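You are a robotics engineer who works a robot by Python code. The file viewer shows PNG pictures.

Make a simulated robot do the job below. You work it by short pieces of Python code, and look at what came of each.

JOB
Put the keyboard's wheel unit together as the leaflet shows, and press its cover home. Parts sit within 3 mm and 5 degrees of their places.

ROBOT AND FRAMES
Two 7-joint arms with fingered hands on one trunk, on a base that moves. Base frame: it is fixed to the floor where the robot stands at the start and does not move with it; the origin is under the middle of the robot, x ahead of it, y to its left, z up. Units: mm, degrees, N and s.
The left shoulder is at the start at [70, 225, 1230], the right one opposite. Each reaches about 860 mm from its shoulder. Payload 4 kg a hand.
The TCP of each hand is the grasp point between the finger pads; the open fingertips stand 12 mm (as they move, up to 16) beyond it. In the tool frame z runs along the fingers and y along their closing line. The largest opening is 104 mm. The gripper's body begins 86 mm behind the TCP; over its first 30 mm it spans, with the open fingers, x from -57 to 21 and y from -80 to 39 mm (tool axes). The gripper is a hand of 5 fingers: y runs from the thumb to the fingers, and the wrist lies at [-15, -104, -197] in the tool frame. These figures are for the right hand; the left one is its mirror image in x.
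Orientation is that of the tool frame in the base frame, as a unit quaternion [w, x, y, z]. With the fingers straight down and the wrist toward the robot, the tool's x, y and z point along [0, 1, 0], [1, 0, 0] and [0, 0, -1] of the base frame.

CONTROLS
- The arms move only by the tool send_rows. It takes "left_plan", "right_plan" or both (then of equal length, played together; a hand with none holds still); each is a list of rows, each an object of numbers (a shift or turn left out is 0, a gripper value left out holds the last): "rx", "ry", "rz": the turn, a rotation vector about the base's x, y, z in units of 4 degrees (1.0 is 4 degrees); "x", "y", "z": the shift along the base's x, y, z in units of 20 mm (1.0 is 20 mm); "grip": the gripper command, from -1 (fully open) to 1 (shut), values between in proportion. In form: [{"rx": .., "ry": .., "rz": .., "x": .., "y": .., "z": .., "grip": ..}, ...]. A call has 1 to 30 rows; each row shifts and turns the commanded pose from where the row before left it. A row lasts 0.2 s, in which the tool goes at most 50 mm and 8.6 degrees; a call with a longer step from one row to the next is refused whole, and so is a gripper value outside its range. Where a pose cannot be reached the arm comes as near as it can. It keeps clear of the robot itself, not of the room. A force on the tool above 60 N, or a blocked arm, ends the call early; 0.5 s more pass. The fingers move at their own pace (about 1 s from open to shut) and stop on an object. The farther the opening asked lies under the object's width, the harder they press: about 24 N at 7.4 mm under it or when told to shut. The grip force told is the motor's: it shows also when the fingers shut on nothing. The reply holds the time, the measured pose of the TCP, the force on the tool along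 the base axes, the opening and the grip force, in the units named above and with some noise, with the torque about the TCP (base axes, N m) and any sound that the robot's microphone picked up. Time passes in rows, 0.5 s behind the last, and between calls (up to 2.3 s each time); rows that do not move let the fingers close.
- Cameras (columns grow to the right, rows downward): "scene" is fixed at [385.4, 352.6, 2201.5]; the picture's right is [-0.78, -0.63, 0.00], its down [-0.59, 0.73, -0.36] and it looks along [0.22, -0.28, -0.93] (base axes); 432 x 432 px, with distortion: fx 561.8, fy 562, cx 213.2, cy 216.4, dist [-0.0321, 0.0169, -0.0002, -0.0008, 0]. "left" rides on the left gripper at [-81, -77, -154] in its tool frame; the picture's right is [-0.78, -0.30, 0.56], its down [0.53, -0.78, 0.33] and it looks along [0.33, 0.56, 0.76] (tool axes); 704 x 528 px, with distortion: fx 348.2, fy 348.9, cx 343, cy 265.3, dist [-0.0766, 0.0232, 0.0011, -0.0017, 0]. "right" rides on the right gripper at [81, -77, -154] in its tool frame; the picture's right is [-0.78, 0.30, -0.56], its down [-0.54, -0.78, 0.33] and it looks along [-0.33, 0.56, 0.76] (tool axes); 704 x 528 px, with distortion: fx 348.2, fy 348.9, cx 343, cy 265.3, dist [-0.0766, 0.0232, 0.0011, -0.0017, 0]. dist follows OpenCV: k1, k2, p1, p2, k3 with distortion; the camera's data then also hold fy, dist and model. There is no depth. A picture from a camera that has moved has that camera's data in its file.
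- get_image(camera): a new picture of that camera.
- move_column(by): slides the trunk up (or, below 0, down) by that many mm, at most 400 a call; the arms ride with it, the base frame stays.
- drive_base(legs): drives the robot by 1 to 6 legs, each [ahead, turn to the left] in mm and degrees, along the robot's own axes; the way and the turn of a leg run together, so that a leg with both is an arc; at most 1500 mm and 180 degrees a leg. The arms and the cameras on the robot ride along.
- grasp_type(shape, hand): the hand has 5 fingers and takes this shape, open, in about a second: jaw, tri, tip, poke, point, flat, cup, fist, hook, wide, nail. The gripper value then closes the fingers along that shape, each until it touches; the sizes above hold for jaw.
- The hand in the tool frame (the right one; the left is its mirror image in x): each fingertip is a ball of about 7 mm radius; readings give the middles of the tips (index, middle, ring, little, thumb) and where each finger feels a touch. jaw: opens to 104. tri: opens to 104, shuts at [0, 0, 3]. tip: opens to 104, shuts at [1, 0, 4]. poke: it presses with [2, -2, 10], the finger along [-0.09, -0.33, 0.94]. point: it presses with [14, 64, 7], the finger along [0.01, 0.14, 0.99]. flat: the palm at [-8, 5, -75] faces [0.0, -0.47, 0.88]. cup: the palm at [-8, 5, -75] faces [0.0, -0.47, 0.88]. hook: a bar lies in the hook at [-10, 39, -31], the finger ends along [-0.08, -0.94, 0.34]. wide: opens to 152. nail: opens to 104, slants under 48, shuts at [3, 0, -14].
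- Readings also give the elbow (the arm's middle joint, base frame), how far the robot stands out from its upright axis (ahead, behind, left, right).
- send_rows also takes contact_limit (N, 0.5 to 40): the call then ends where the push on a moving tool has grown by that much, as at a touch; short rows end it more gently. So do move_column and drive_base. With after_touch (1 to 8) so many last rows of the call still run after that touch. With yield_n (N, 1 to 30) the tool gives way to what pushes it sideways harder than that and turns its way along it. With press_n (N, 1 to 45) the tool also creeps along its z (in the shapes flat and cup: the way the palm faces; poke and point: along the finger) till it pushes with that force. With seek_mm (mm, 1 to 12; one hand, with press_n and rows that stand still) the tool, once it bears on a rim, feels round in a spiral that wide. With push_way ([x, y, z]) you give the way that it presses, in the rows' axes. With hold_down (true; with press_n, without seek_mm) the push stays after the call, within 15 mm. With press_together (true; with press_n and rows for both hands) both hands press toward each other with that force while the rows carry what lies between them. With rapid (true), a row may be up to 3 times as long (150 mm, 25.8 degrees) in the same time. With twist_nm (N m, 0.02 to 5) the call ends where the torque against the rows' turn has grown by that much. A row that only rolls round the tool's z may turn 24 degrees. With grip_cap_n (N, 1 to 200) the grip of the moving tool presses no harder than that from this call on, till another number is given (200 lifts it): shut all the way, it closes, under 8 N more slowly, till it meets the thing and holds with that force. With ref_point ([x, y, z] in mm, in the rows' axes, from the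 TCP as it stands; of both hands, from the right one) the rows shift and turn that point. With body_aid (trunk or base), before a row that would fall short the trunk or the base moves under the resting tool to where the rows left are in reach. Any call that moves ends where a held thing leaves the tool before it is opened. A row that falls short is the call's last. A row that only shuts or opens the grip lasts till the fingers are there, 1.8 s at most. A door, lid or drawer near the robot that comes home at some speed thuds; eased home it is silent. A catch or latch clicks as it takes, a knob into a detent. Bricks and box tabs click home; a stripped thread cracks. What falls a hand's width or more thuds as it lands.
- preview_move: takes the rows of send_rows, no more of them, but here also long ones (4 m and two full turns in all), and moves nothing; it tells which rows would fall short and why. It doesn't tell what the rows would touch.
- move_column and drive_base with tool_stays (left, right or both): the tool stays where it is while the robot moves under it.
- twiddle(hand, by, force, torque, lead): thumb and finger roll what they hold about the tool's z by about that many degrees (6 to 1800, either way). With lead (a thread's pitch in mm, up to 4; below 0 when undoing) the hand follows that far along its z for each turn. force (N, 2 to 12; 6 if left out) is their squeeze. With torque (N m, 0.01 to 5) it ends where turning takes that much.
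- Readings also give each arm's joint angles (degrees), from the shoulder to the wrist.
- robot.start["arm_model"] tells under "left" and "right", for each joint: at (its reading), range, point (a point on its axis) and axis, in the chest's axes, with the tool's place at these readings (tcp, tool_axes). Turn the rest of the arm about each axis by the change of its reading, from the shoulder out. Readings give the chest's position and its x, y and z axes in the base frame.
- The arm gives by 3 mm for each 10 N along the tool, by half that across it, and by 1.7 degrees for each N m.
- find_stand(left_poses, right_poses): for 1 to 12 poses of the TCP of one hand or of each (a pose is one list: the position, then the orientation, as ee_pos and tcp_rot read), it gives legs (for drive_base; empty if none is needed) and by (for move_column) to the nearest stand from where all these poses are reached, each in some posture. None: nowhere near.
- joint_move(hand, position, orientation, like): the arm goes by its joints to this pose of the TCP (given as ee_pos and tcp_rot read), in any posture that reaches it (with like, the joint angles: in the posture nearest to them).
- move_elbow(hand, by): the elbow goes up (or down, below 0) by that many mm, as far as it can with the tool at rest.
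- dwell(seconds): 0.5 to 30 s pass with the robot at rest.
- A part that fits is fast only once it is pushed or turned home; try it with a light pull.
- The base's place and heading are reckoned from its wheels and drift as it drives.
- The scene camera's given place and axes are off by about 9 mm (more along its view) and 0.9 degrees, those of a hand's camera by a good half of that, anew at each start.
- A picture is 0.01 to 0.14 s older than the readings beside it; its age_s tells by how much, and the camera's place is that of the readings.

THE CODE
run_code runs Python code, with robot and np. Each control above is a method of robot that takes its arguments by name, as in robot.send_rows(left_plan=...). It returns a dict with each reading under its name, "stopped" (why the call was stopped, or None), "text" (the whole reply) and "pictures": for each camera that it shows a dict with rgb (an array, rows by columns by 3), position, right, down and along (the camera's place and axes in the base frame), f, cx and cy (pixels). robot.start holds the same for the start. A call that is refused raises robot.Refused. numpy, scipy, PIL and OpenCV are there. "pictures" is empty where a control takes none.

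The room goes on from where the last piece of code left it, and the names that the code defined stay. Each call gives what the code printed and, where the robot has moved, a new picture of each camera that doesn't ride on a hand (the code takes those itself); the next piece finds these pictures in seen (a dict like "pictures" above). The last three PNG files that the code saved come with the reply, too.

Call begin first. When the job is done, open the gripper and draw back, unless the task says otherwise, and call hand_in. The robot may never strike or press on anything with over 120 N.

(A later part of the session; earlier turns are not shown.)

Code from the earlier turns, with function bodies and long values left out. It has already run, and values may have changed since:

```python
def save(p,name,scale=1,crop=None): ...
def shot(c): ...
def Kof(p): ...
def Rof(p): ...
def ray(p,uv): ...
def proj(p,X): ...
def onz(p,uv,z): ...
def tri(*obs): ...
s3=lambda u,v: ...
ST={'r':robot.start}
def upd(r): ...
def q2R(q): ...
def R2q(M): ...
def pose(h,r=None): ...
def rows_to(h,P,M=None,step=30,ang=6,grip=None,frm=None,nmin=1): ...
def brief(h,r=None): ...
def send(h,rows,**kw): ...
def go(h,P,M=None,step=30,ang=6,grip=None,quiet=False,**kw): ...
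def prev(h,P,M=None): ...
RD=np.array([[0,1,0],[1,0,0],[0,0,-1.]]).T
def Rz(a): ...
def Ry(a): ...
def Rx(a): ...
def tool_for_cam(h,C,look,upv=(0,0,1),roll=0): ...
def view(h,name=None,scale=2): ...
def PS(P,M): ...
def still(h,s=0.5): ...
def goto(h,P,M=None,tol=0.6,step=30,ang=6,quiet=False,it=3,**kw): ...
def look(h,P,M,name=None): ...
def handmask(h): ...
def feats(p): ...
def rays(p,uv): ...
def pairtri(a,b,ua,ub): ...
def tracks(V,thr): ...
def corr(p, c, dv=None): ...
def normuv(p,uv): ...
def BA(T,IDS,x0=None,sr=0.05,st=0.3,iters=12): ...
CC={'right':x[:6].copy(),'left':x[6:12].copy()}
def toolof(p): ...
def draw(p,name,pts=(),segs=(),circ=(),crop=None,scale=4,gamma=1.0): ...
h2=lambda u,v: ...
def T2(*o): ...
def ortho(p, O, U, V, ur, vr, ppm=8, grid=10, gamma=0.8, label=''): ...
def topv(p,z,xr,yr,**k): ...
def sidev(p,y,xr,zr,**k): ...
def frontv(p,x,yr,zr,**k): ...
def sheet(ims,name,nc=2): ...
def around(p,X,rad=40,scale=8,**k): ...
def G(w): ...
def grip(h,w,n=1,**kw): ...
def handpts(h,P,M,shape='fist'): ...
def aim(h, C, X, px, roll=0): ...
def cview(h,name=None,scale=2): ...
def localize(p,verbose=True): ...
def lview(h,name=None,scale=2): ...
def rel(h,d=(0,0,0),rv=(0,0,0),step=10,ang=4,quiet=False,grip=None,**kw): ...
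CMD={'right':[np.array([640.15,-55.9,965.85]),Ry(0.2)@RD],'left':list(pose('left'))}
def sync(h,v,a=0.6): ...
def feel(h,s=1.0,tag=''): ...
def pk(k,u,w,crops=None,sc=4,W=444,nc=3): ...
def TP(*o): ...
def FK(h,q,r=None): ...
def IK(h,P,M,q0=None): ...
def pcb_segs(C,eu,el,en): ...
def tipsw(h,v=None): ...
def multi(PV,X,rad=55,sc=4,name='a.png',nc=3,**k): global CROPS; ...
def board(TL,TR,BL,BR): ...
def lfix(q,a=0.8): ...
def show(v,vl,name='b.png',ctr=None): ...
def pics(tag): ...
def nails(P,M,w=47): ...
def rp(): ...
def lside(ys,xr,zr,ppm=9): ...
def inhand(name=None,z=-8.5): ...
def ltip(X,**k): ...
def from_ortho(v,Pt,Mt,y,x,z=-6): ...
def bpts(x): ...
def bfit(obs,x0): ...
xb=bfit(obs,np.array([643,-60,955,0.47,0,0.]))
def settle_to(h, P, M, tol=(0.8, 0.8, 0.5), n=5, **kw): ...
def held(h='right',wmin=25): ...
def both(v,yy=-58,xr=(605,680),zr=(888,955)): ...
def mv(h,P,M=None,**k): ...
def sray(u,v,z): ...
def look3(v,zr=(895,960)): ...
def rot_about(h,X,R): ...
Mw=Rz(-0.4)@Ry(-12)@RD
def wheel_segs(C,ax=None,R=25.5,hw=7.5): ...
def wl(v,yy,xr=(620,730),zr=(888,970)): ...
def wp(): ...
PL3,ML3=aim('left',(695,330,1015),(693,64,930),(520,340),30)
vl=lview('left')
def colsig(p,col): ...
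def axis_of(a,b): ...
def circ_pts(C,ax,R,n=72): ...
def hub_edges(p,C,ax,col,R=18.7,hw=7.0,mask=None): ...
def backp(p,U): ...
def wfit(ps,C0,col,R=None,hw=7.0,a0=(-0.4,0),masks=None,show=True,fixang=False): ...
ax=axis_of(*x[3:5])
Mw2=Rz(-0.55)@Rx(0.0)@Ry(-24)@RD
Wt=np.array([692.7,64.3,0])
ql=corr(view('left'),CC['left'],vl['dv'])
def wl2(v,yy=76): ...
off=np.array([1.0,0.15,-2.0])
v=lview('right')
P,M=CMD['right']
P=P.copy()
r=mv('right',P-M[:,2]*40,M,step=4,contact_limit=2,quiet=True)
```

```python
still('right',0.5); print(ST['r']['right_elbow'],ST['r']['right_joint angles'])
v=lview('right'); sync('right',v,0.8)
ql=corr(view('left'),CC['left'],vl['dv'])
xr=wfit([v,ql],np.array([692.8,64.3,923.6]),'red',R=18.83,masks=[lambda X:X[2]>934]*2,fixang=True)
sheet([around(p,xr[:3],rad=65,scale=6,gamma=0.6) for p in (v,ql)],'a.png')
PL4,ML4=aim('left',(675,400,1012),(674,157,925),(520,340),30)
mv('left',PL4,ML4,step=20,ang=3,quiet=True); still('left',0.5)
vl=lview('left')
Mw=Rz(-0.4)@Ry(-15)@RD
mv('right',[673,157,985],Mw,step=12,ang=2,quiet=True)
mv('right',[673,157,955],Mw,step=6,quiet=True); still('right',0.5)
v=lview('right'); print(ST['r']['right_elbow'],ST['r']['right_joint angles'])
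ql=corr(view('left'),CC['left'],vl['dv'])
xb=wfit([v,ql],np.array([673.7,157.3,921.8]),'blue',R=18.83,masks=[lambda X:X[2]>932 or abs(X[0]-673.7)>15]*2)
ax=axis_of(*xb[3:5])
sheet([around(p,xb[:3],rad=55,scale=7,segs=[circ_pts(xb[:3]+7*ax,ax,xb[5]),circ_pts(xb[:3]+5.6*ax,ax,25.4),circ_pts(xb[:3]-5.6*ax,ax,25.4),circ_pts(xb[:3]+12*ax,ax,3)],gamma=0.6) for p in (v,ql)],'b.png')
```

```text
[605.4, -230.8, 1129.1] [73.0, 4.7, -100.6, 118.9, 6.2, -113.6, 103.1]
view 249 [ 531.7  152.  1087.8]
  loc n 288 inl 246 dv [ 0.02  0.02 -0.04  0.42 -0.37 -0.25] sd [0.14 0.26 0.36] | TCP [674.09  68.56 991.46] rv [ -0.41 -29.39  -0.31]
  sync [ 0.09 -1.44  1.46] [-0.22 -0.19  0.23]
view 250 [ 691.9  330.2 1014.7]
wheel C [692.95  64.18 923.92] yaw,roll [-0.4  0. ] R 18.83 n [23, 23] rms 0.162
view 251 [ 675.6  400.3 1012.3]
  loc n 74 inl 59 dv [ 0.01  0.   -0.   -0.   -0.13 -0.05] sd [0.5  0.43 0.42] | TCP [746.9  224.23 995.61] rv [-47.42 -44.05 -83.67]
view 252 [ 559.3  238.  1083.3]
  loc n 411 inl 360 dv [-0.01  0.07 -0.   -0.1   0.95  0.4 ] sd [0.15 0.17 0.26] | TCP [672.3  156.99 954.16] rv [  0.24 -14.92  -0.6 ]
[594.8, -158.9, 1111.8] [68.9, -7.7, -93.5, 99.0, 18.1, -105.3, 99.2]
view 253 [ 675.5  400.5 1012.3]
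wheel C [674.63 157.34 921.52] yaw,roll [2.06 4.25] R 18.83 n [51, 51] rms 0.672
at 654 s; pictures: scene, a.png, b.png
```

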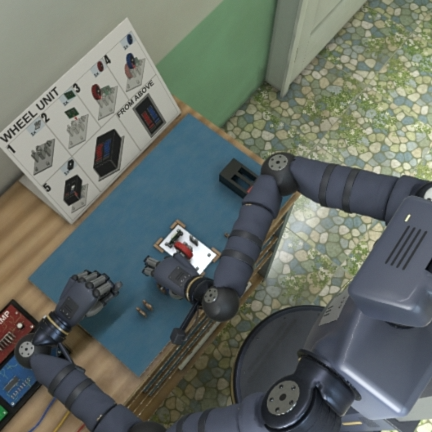

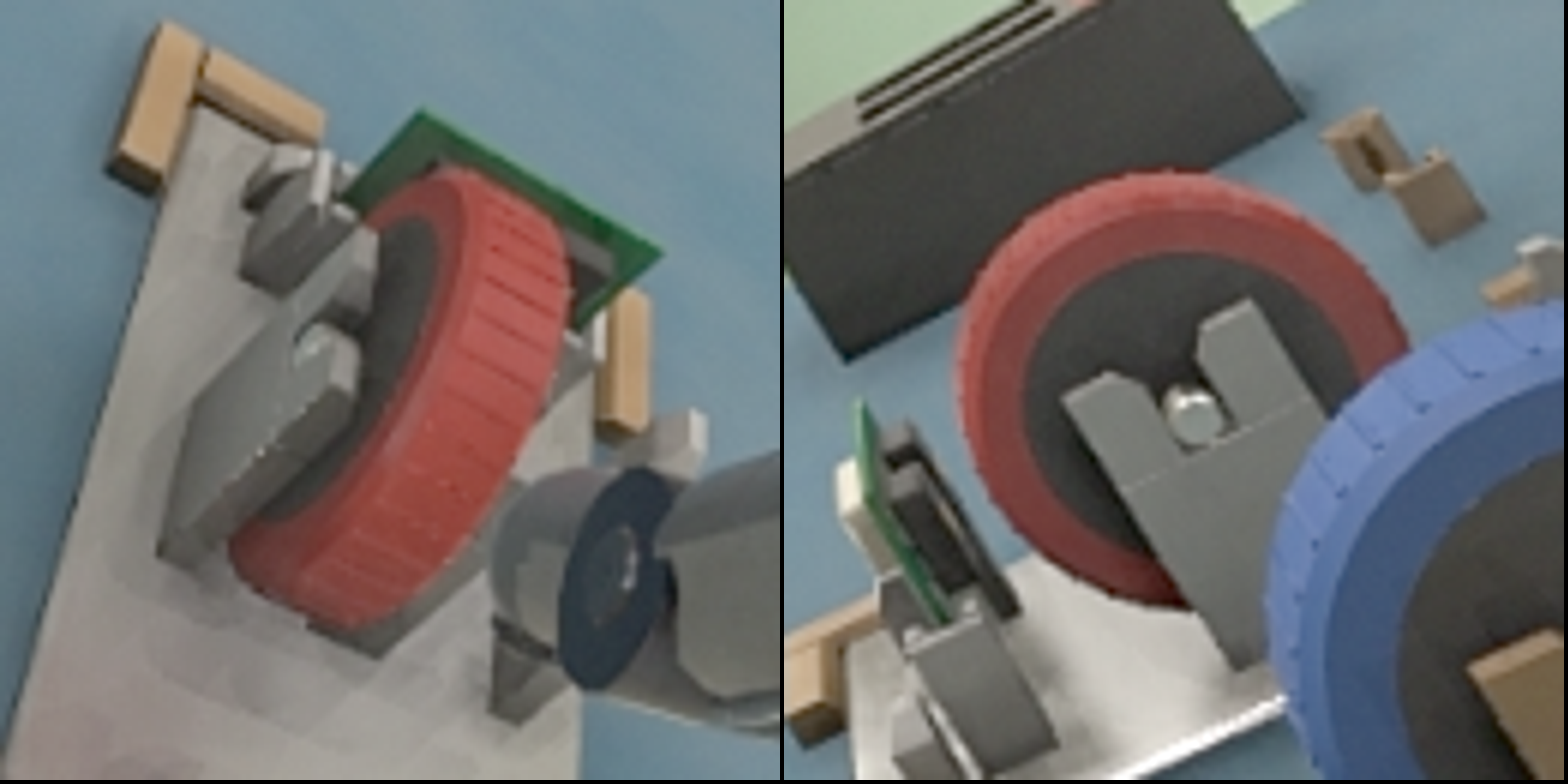

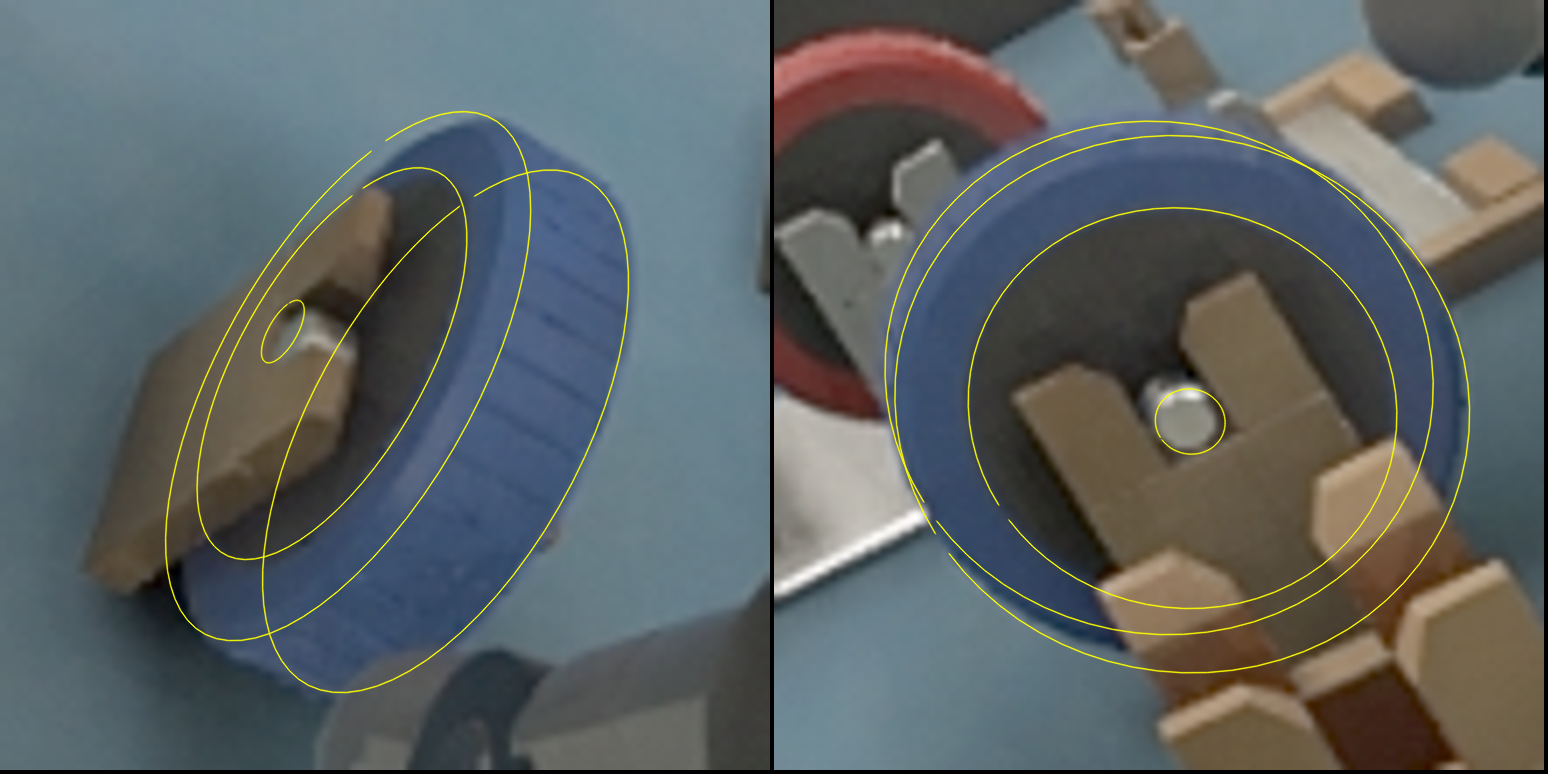

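```python
xb=wfit([v,ql],np.array([673.9,156.8,921.8]),'blue',R=18.83,masks=[lambda X:X[2]>933 and X[0]<684 or (X[0]<662 and X[2]>920),lambda X:X[2]>932 or (abs(X[0]-673.7)>16 and X[2]>918)],fixang=True)
ax=axis_of(*xb[3:5])
sheet([around(p,xb[:3],rad=55,scale=7,segs=[circ_pts(xb[:3]+7*ax,ax,xb[5]),circ_pts(xb[:3]+5.6*ax,ax,25.4),circ_pts(xb[:3]-5.6*ax,ax,25.4),circ_pts(xb[:3]+12*ax,ax,3)],gamma=0.6) for p in (v,ql)],'b.png')
```

```text
wheel C [674.39 155.94 922.01] yaw,roll [-0.4 -0. ] R 18.83 n [26, 40] rms 0.123
at 654 s; pictures: b.png
```

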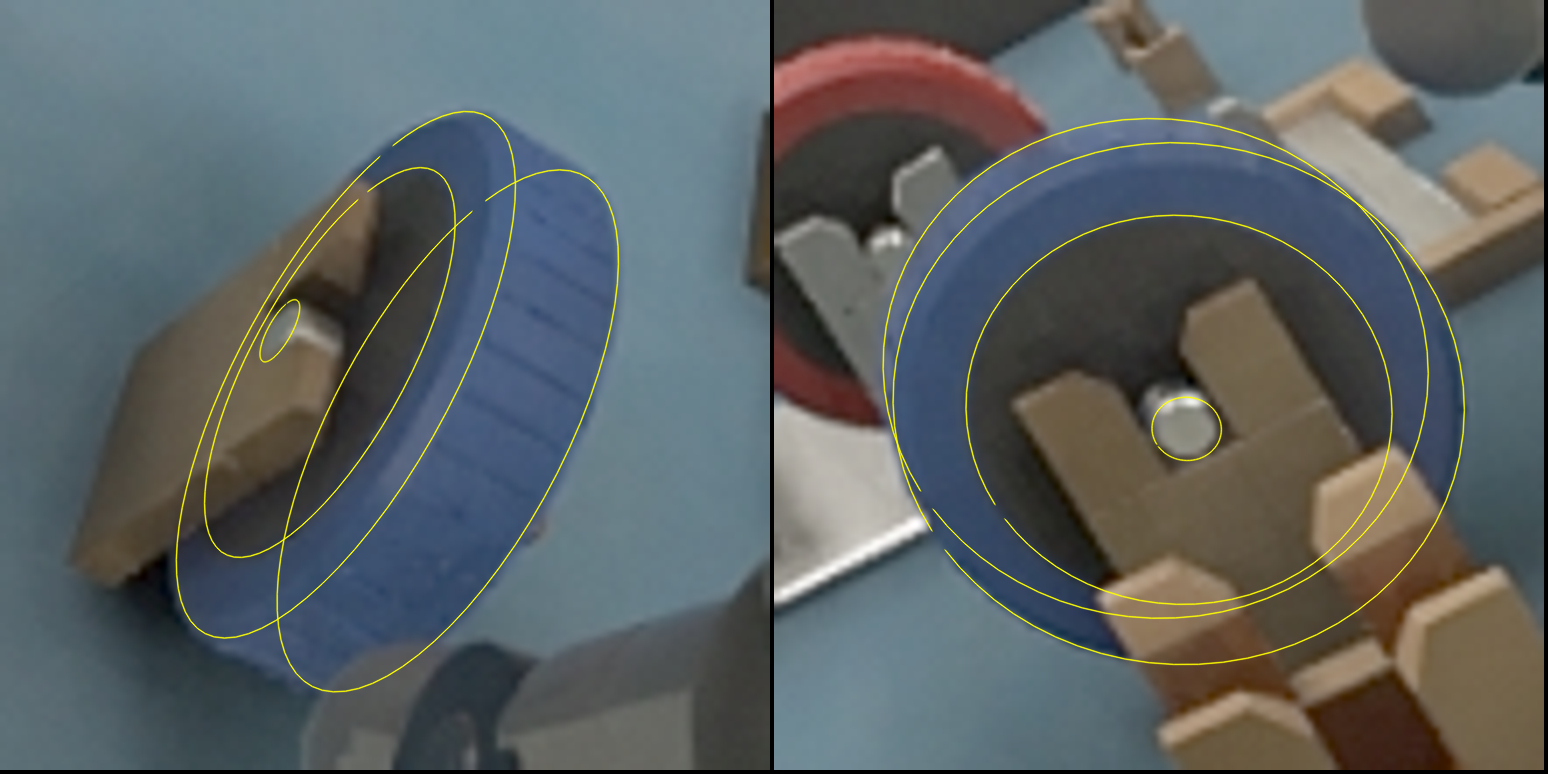

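```python
sync('right',v,0.7)
Pw=np.array([673.1,156.3,924.6])
r=mv('right',Pw,Mw,step=4,contact_limit=2.5,quiet=True); print(r['stopped'])
grip('right',58,n=2)
v=settle_to('right',Pw,Mw,tol=(0.6,0.7,0.7),n=4)
feel('right',0.5)
wl(v,156)
```

```text
sync [-0.7  -0.01 -0.84] [ 0.31  0.08 -0.16]
None
w 58.4 gf 0.1 F [0.7, 0.5, 0.4] [[9.1, 36.0, 3.8], [-8.3, 36.3, 4.1], [-25.1, -6.4, -54.8], [-37.0, -8.4, -62.0], [-0.2, -37.1, 3.4]] None
view 254 [ 559.3  239.4 1054.6]
   err tool [ 0.09 -0.13 -0.84]
  sync [-0.34  0.09  0.78] [-0.14 -0.14 -0.15]
view 255 [ 559.7  237.5 1053.8]
   err tool [-0.46  0.51 -0.65]
 p [675.1, 155.8, 924.9] F [0.21, -0.07, 0.18] w 58.6 gf 0.1 tips [9.1, 36.0, 3.8] [-8.3, 36.3, 4.1] [-0.2, -37.1, 3.4] touch [] 
view 256 [ 674.   400.7 1012.1]
at 660 s; pictures: scene, a.png
```

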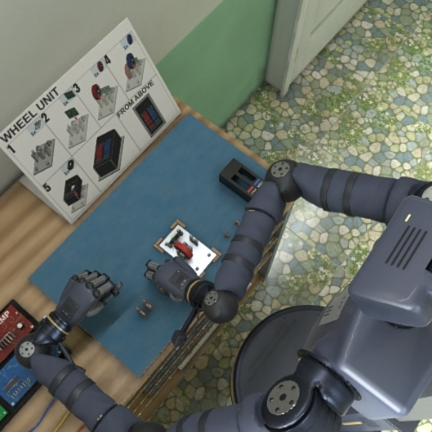

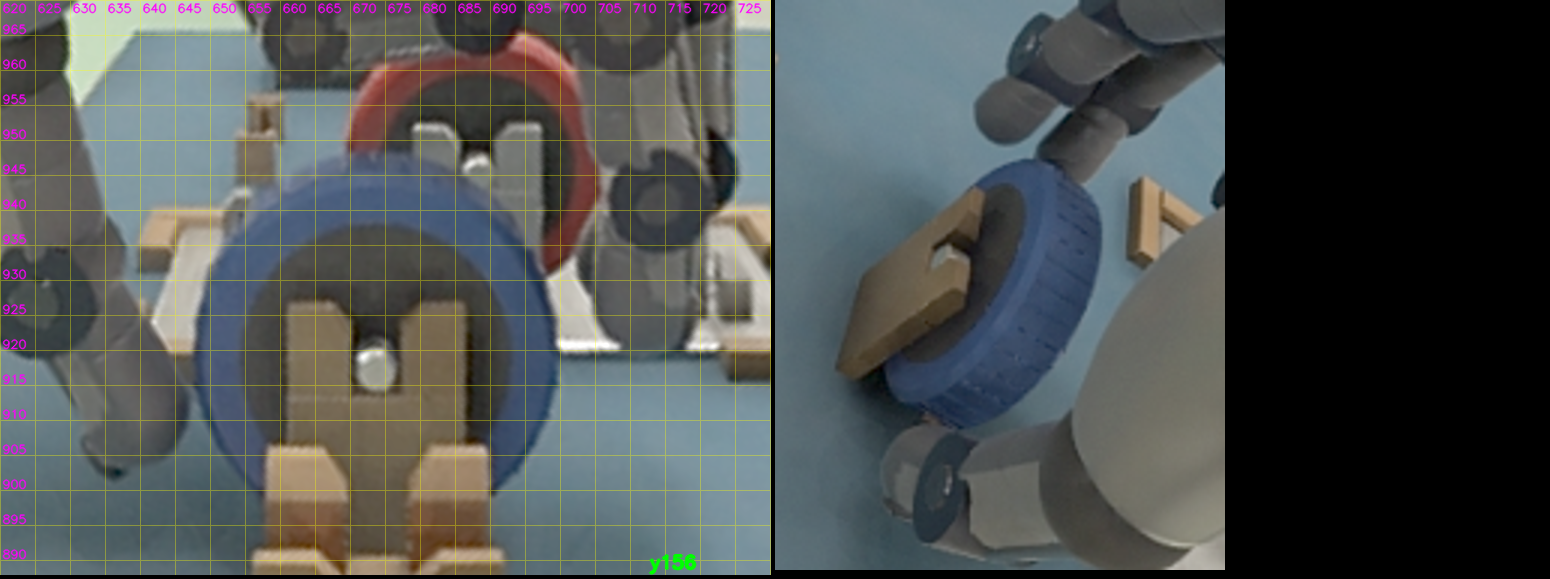

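```python
mv('right',CMD['right'][0]+[-0.9,0,0.2],step=1,quiet=True)
grip('right',0,n=1,grip_cap_n=6)
feel('right',1.0)
v=lview('right'); a0=wp()
P=CMD['right'][0].copy()
mv('right',P+[0,0,4],step=1,quiet=True); feel('right',0.7,'up4')
rows=[]
for i in range(4): rows+=[{'z':0.05},{'z':0.05},{'z':-0.05},{'z':-0.05}]
r=upd(robot.send_rows(right_plan=rows)); print(r['stopped'])
feel('right',0.7,'wig')
a2=wp()
sheet([a0,a2]+lside((156,),(620,730),(888,970),ppm=7),'a.png',nc=3)
```

```text
w 45.8 gf 6.3 F [0.1, -0.2, -0.5] [[7.9, 28.6, 3.5], [-9.9, 29.9, 4.3], [-25.1, -7.2, -57.8], [-35.3, -8.2, -63.9], [-0.3, -30.5, 3.5]] None
 p [672.8, 155.0, 924.4] F [0.23, 0.11, 0.21] w 45.2 gf 5.9 tips [8.5, 29.2, 4.7] [-9.9, 29.9, 4.3] [-0.3, -30.5, 3.5] touch [[5.1, 25.1, 3.4], [-5.6, 24.3, 4.4], [-0.7, -25.7, 2.5]] 
view 257 [ 557.7  238.1 1052.9]
  loc n 407 inl 356 dv [0.03 0.05 0.1  0.27 0.13 0.23] sd [0.19 0.19 0.29] | TCP [672.32 156.28 924.68] rv [ -0.15 -15.14  -0.01]
view 258 [ 557.7  238.1 1052.9]
up4 p [673.0, 155.5, 928.4] F [0.51, -0.26, -0.22] w 44.8 gf 6.1 tips [8.5, 29.2, 4.7] [-9.9, 29.9, 4.3] [-0.3, -30.5, 3.5] touch [[5.3, 25.7, 4.6], [-5.4, 24.4, 4.0], [-0.3, -24.8, 2.2]] 
None
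wig p [673.3, 155.7, 928.5] F [0.99, 0.0, -0.94] w 45.0 gf 5.8 tips [7.4, 28.3, 4.5] [-7.3, 30.7, 4.3] [-0.3, -30.5, 3.5] touch [[4.3, 25.9, 3.8], [-7.5, 24.7, 3.6], [-0.3, -26.2, 2.2]] 
view 259 [ 559.1  238.8 1056.6]
view 260 [ 674.2  400.6 1012. ]
at 669 s; pictures: scene
```

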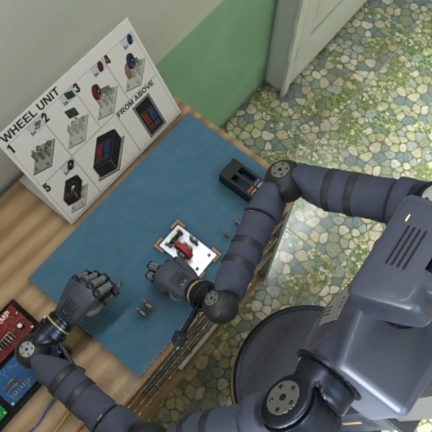

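```python
a3=wp()
sheet([a0,a2,a3],'c.png',nc=3)
sheet(lside((156,),(620,730),(888,970),ppm=7),'d.png',nc=1)
import os; print(os.getcwd(), os.path.getsize('a.png'))
```

```text
view 261 [ 559.1  238.8 1056.6]
view 262 [ 674.2  400.6 1012. ]
/workdir/runs/start0 745186
at 669 s; pictures: c.png, d.png
```

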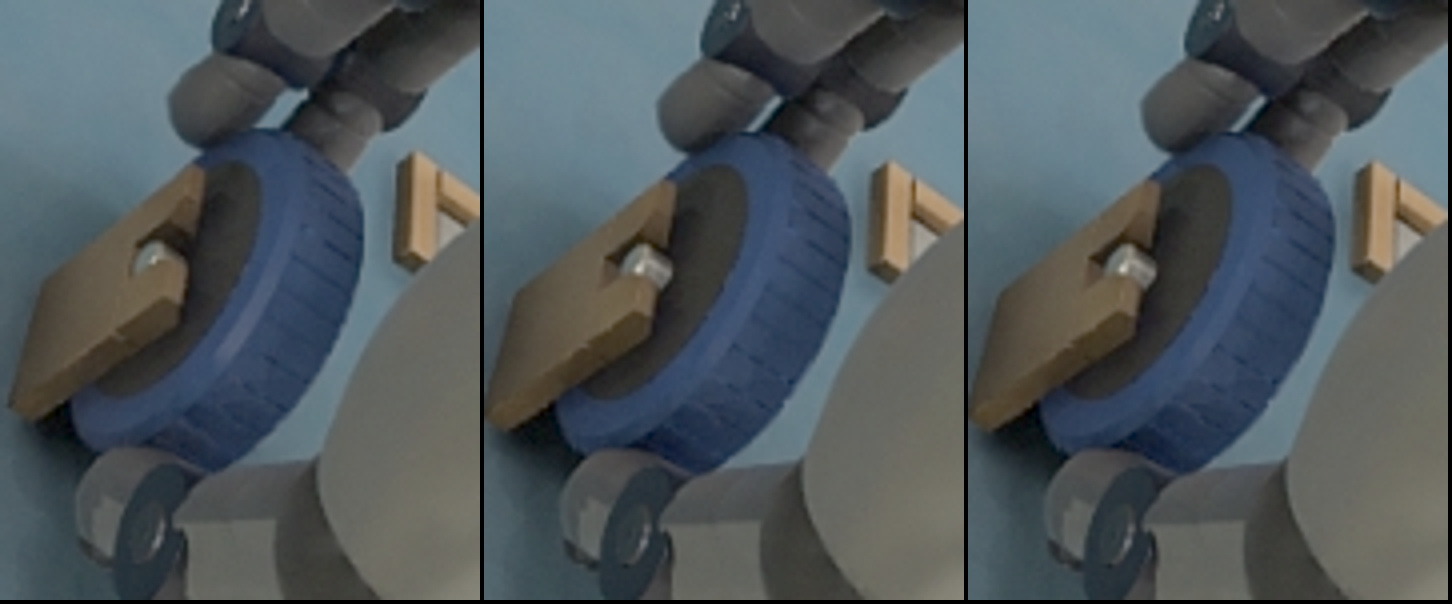

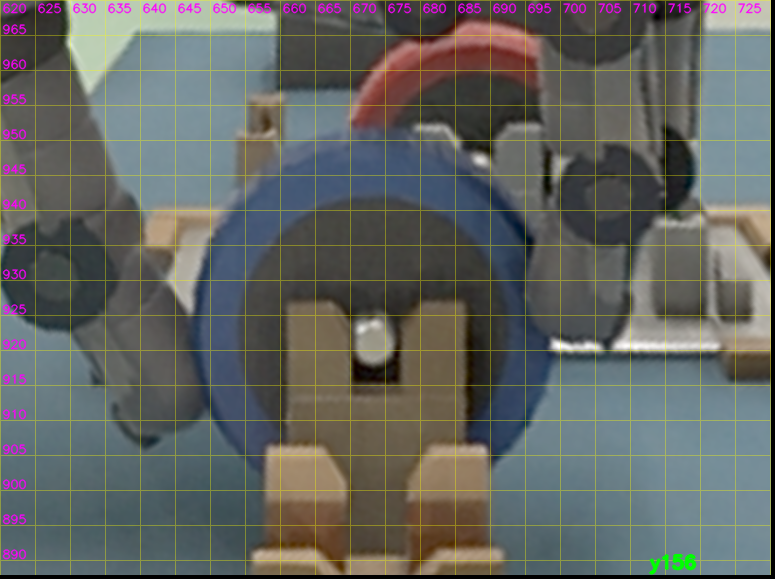

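```python
P=CMD['right'][0].copy()+[0.5,0,0]
mv('right',P,step=1,quiet=True)
mv('right',[P[0],P[1],945],step=3,quiet=True)
mv('right',[P[0],P[1],965],step=5,quiet=True); r=feel('right',0.5,'up')
assert r['right_grip_force']>4.5 and r['right_width']>42
a3=wp()
Mw2=Rz(-0.4)@Ry(-27)@RD
mv('right',[P[0],P[1],987],step=7,quiet=True)
mv('right',[691.5,37.5,987],Mw2,step=10,ang=2,quiet=True); feel('right',0.5,'over')
mv('left',PL3,ML3,step=20,ang=3,quiet=True); still('left',0.5)
vl=lview('left')
v=lview('right')
ql=corr(view('left'),CC['left'],vl['dv'])
x=wfit([v,ql],v['tool'][0]+off,'blue',R=18.83); print('off',x[:3]-v['tool'][0])
ax=axis_of(*x[3:5])
sheet([around(p,x[:3],rad=70,scale=5,segs=[circ_pts(x[:3]+7*ax,ax,x[5]),circ_pts(x[:3]+5.6*ax,ax,25.4),circ_pts(x[:3]-5.6*ax,ax,25.4),circ_pts(x[:3]+12*ax,ax,3)],gamma=0.6) for p in (v,ql)],'b.png')
sheet([a0,a3,wp()],'c.png',nc=3)
```

```text
up p [673.3, 155.3, 965.9] F [-0.04, -0.21, -0.53] w 44.9 gf 6.1 tips [8.0, 27.2, 4.6] [-9.2, 28.8, 4.2] [-0.5, -31.8, 3.4] touch [[4.6, 24.1, 3.3], [-6.7, 24.8, 3.5], [0.8, -26.1, 1.7]] 
view 263 [ 560.   237.4 1093.1]
over p [691.4, 35.5, 985.3] F [-0.04, -0.2, -0.65] w 44.8 gf 6.3 tips [8.0, 27.2, 4.6] [-7.9, 29.6, 3.5] [-0.5, -31.8, 3.4] touch [[5.8, 23.3, 4.2], [-6.7, 24.1, 3.5], [0.6, -25.5, 1.8]] 
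left t 677.8 pos [ 761.1  154.2 1006. ] rv [-49.11 -45.54 -83.36] F [0.3, 0.0, -0.4] T [0.03, 0.01, 0.0] w 0.0 gf 0.0 stop None
    right_touch: [[5.0, 23.7, 3.9], [-7.5, 25.0, 4.4], -, -, [0.4, -25.8, 2.4]]
  OFF by 5.304480491724594
view 264 [ 691.5  331.6 1014.5]
  loc n 87 inl 57 dv [ 0.01 -0.07 -0.02  0.19 -0.26  1.33] sd [0.48 0.31 0.38] | TCP [ 762.07  154.55 1005.47] rv [-49.18 -45.53 -83.31]
view 265 [ 554.1  119.  1089.2]
  loc n 360 inl 310 dv [-0.01  0.06 -0.05 -1.26 -0.36 -0.83] sd [0.12 0.24 0.35] | TCP [690.65  36.36 985.76] rv [ -0.23 -26.79  -0.1 ]
view 266 [ 691.5  331.6 1014.5]
wheel C [691.86  36.31 983.5 ] yaw,roll [-1.9  0.8] R 18.83 n [72, 72] rms 0.119
off [ 1.21 -0.05 -2.27]
view 267 [ 554.1  119.  1089.2]
at 678 s; pictures: scene, b.png, c.png
```

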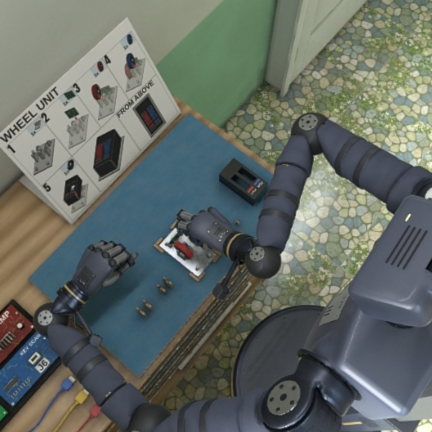

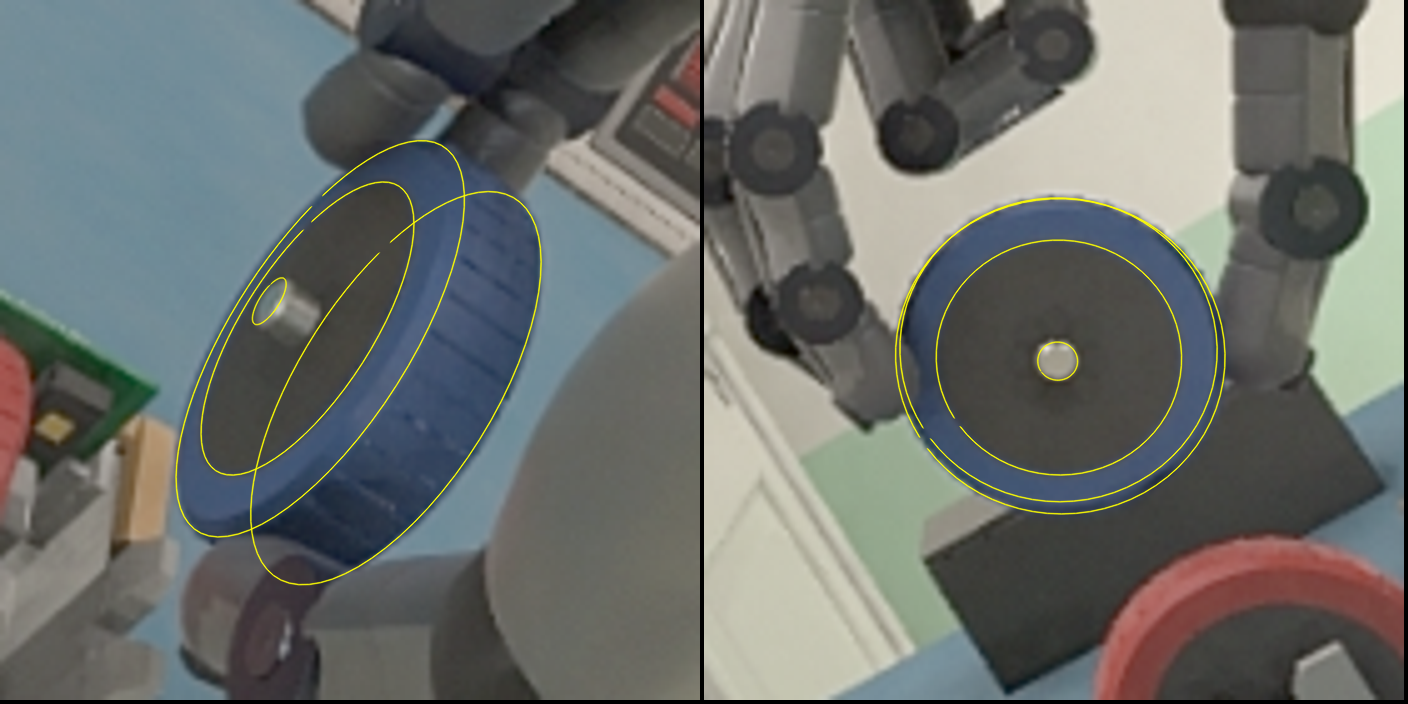

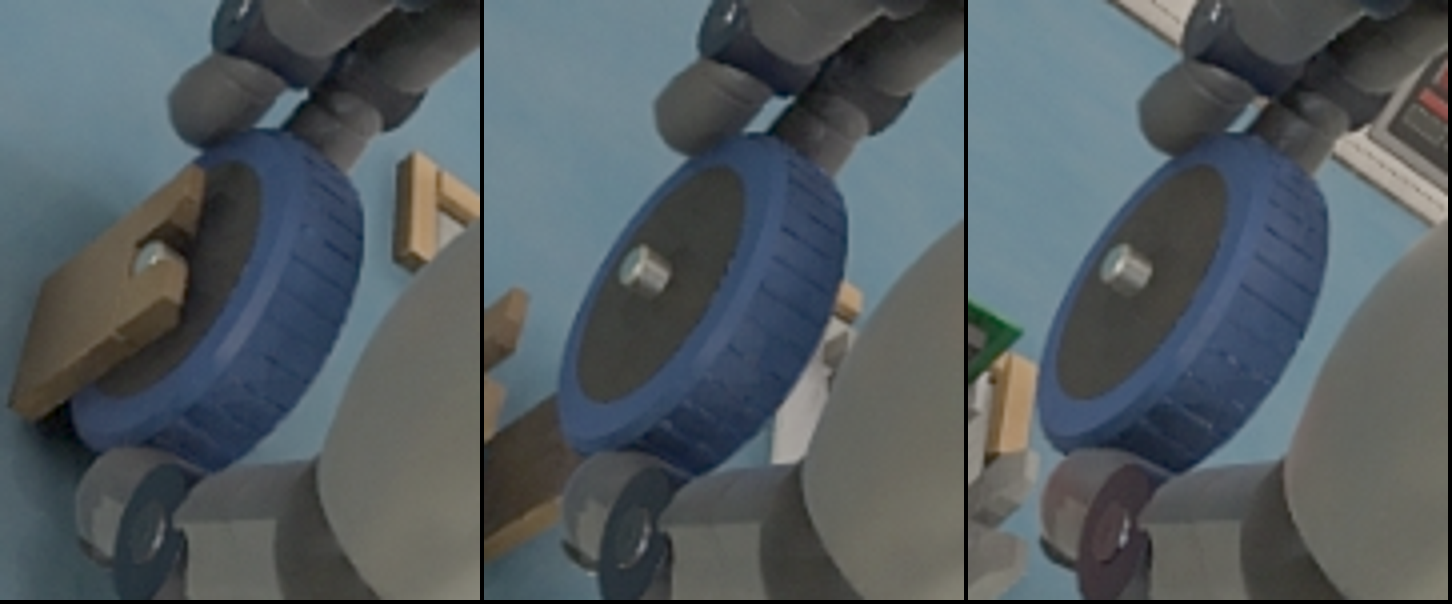

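```python
sync('right',v,0.8)
Rc=Rz(1.4)@Rx(-0.7)
Mw2=Rc@v['tool'][1]; off=Rc@(x[:3]-v['tool'][0]); Wt=np.array([692.75,38.25,0])
mv('right',Wt+[0,0,963]-off,Mw2,step=4,ang=1,quiet=True)
v=settle_to('right',Wt+[0,0,962]-off,Mw2,tol=(0.5,0.9,1.2),n=4)
ql=corr(view('left'),CC['left'],vl['dv'])
x=wfit([v,ql],v['tool'][0]+off,'blue',R=18.83,masks=[lambda X:X[2]>950,lambda X:X[2]>958]); print('off',x[:3]-v['tool'][0])
r=mv('right',Wt+[0,0,944]-off,Mw2,step=1.5,contact_limit=1.5); feel('right',0.5)
v=lview('right')
wl2(v,50)
```

```text
sync [-0.85 -1.14 -1.24] [-0.2   0.21  0.25]
view 268 [ 551.3  120.3 1067.3]
   err tool [ 1.25  0.66 -1.26]
  sync [-0.01  1.27  0.4 ] [-0.07  0.11  0.1 ]
view 269 [ 550.3  118.6 1066.6]
   err tool [ 0.15 -1.11 -0.45]
  sync [-1.19  0.12 -0.1 ] [-0.08  0.11  0.09]
view 270 [ 550.9  119.7 1064.1]
   err tool [ 0.52 -0.18  0.64]
  sync [ 0.11  0.51 -0.66] [ 0.13 -0.17 -0.22]
view 271 [ 551.6  118.1 1066.4]
   err tool [-0.09 -0.27 -0.72]
view 272 [ 691.4  331.7 1014.5]
wheel C [691.95  37.93 962.76] yaw,roll [ 0.01 -0.2 ] R 18.83 n [53, 41] rms 0.102
off [ 0.98 -0.28 -2.04]
right t 686.6 pos [693.5  38.  947.1] rv [ -0.49 -26.99   1.23] F [-0.9, -0.7, -0.3] T [0.01, 0.02, -0.01] w 44.9 gf 6.0 stop None
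    right_touch: [[5.6, 23.8, 3.6], [-7.5, 24.1, 3.3], -, -, [0.3, -26.4, 2.2]]
 p [693.4, 38.1, 947.0] F [0.0, -0.11, -0.31] w 44.9 gf 6.0 tips [8.0, 27.2, 4.6] [-7.9, 29.6, 3.5] [0.3, -32.0, 2.9] touch [[4.7, 24.1, 4.7], [-6.6, 24.7, 4.6], [0.5, -25.5, 2.3]] 
view 273 [ 553.3  117.8 1049.1]
  loc n 383 inl 334 dv [ 0.09  0.08 -0.04 -0.3   0.09 -1.07] sd [0.15 0.23 0.34] | TCP [692.79  37.56 946.56] rv [ -0.49 -26.94   1.22]
view 274 [ 691.4  331.7 1014.5]
at 687 s; pictures: scene, a.png
```

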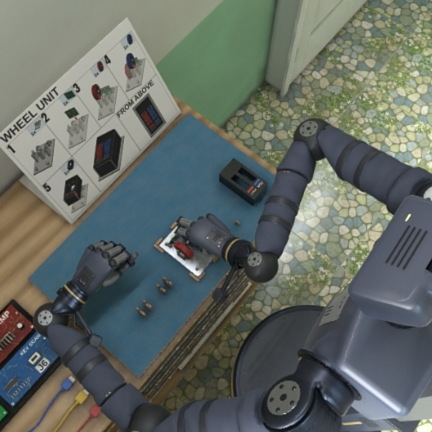

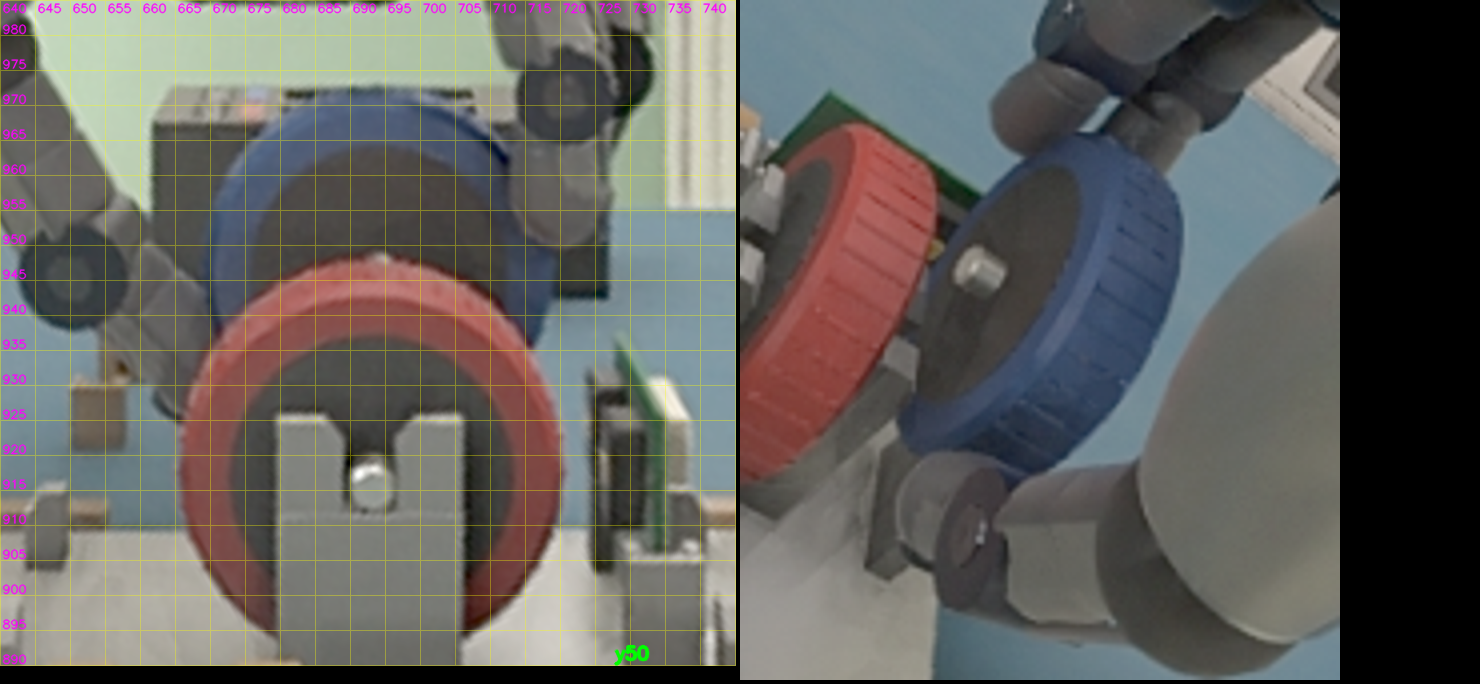

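```python
sync('right',v,0.8)
off=np.array([1.1,-0.2,-2.1])
Mw3=Rz(-0.25)@Ry(-2)@Mw2
r=mv('right',Wt+[0,0,940]-off,Mw3,step=1.5,ang=1,contact_limit=1.8,quiet=True); print(r['stopped'])
r=mv('right',Wt+[0,0,925]-off,Mw3,step=1.2,contact_limit=1.8); feel('right',0.5)
v=lview('right')
x=wfit([v],v['tool'][0]+off,'blue',R=18.83,masks=[lambda X:X[2]>935],fixang=True)
wl2(v,50)
```

```text
sync [ 1.25 -0.74  0.3 ] [ 0.15 -0.14 -0.19]
None
right t 691.3 pos [691.6  37.9 926.6] rv [ -0.49 -28.48   1.23] F [0.0, -0.1, -0.5] T [0.0, 0.04, -0.03] w 44.8 gf 6.2 stop None
    right_touch: [[5.3, 23.8, 3.3], [-7.1, 24.2, 3.7], -, -, [-0.2, -25.3, 2.2]]
 p [691.7, 37.8, 926.4] F [0.0, 0.21, -0.33] w 44.8 gf 5.9 tips [8.0, 27.2, 4.6] [-7.9, 29.6, 3.5] [0.3, -32.0, 2.9] touch [[4.3, 23.8, 4.3], [-6.8, 24.0, 4.5], [0.7, -25.6, 1.3]] 
view 275 [ 548.1  119.2 1024.3]
  loc n 371 inl 316 dv [ 0.02 -0.    0.05  0.58 -0.03  0.08] sd [0.17 0.25 0.32] | TCP [691.32  38.9  926.91] rv [ -0.51 -28.56   1.23]
wheel C [688.11  40.79 927.15] yaw,roll [-0.4  0. ] R 18.83 n [24] rms 0.172
view 276 [ 691.4  331.7 1014.5]
at 692 s; pictures: scene, a.png
```

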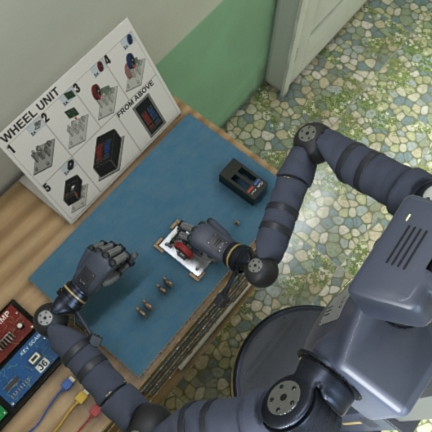

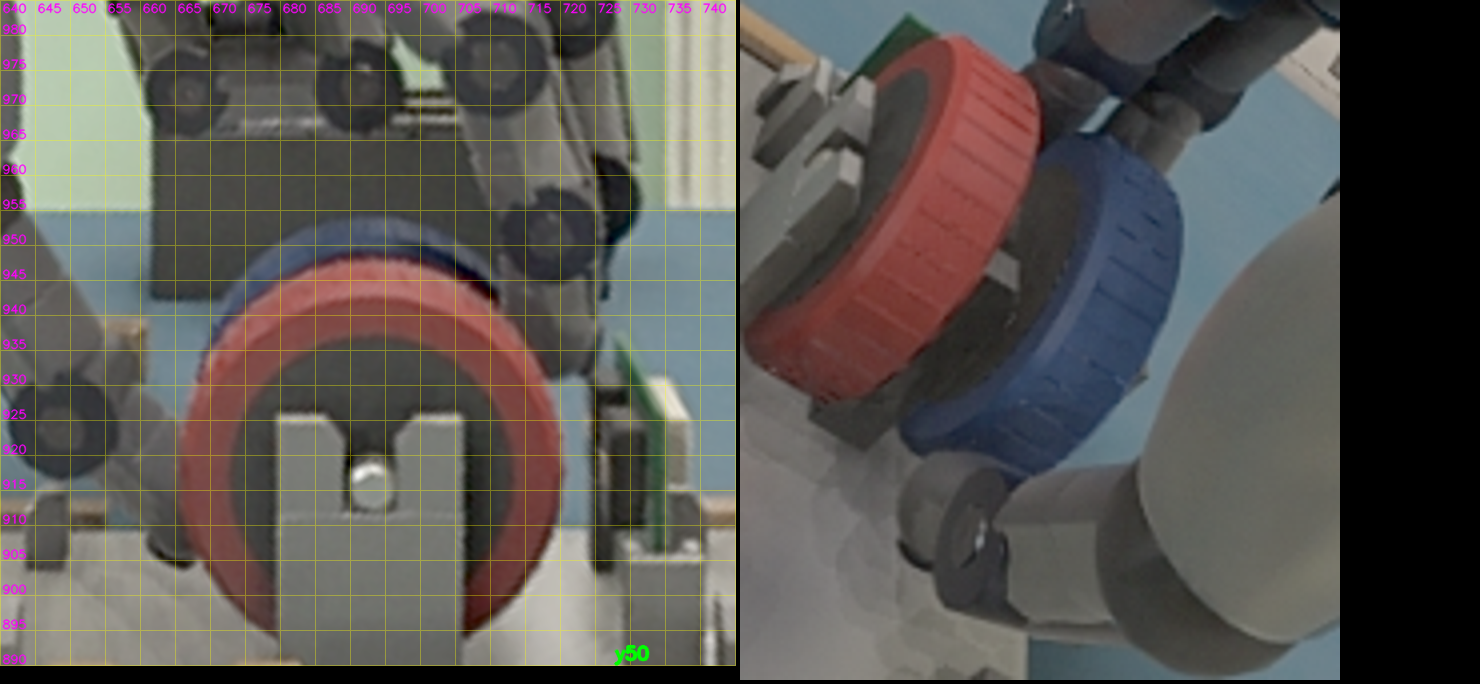

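```python
grip('right',54,n=3); r=feel('right',0.5)
v=lview('right'); wl2(v,50)
if not any(r.get('right_touch') or []):
    P,M=CMD['right']; P=P.copy()
    r=mv('right',P-M[:,2]*12,M,step=2,contact_limit=2,quiet=True); print(r['stopped'])
    assert not r['stopped']
    r=mv('right',P-M[:,2]*40,M,step=4,contact_limit=2,quiet=True); print(r['stopped'])
    assert not r['stopped']
    grip('right',70,n=1)
    mv('right',[690,-10,1000],Rz(-0.4)@Ry(-12)@RD,step=8,ang=2,quiet=True); still('right',0.5)
    v=lview('right'); sync('right',v,0.8)
    ql=corr(view('left'),CC['left'],vl['dv'])
    sheet([around(p,(693,51,925),rad=75,scale=5,gamma=0.6) for p in (v,ql)],'b.png')
```

```text
w 54.0 gf 0.0 F [-0.2, 0.4, 0.5] [[9.0, 33.2, 4.4], [-8.8, 33.4, 3.5], [-25.0, -6.2, -55.9], [-37.7, -8.2, -63.7], [-0.2, -35.8, 3.3]] None
 p [691.7, 37.7, 926.5] F [-0.58, 0.1, -0.37] w 54.0 gf 0.0 tips [9.0, 33.2, 4.4] [-8.8, 33.4, 3.5] [-0.2, -35.8, 3.3] touch [] 
view 277 [ 548.1  119.1 1024.4]
  loc n 350 inl 306 dv [ 0.03  0.    0.06  0.59 -0.06  0.07] sd [0.17 0.24 0.32] | TCP [691.34  38.8  927.  ] rv [ -0.5  -28.57   1.24]
view 278 [ 691.4  331.7 1014.5]
None
None
w 69.1 gf 0.0 F [0.1, 0.4, 0.1] [[9.2, 42.3, 4.3], [-7.8, 41.8, 4.4], [-25.0, -6.2, -55.9], [-36.6, -7.7, -61.3], [-0.3, -42.5, 3.1]] None
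view 279 [ 584.1   70.5 1134.4]
  loc n 397 inl 354 dv [0.07 0.03 0.01 0.32 0.17 0.27] sd [0.1  0.13 0.28] | TCP [691.24 -10.85 999.64] rv [  0.04 -11.87  -0.05]
  sync [ 1.24 -0.85 -0.36] [0.05 0.13 0.36]
view 280 [ 691.4  331.6 1014.5]
at 701 s; pictures: scene, a.png, b.png
```

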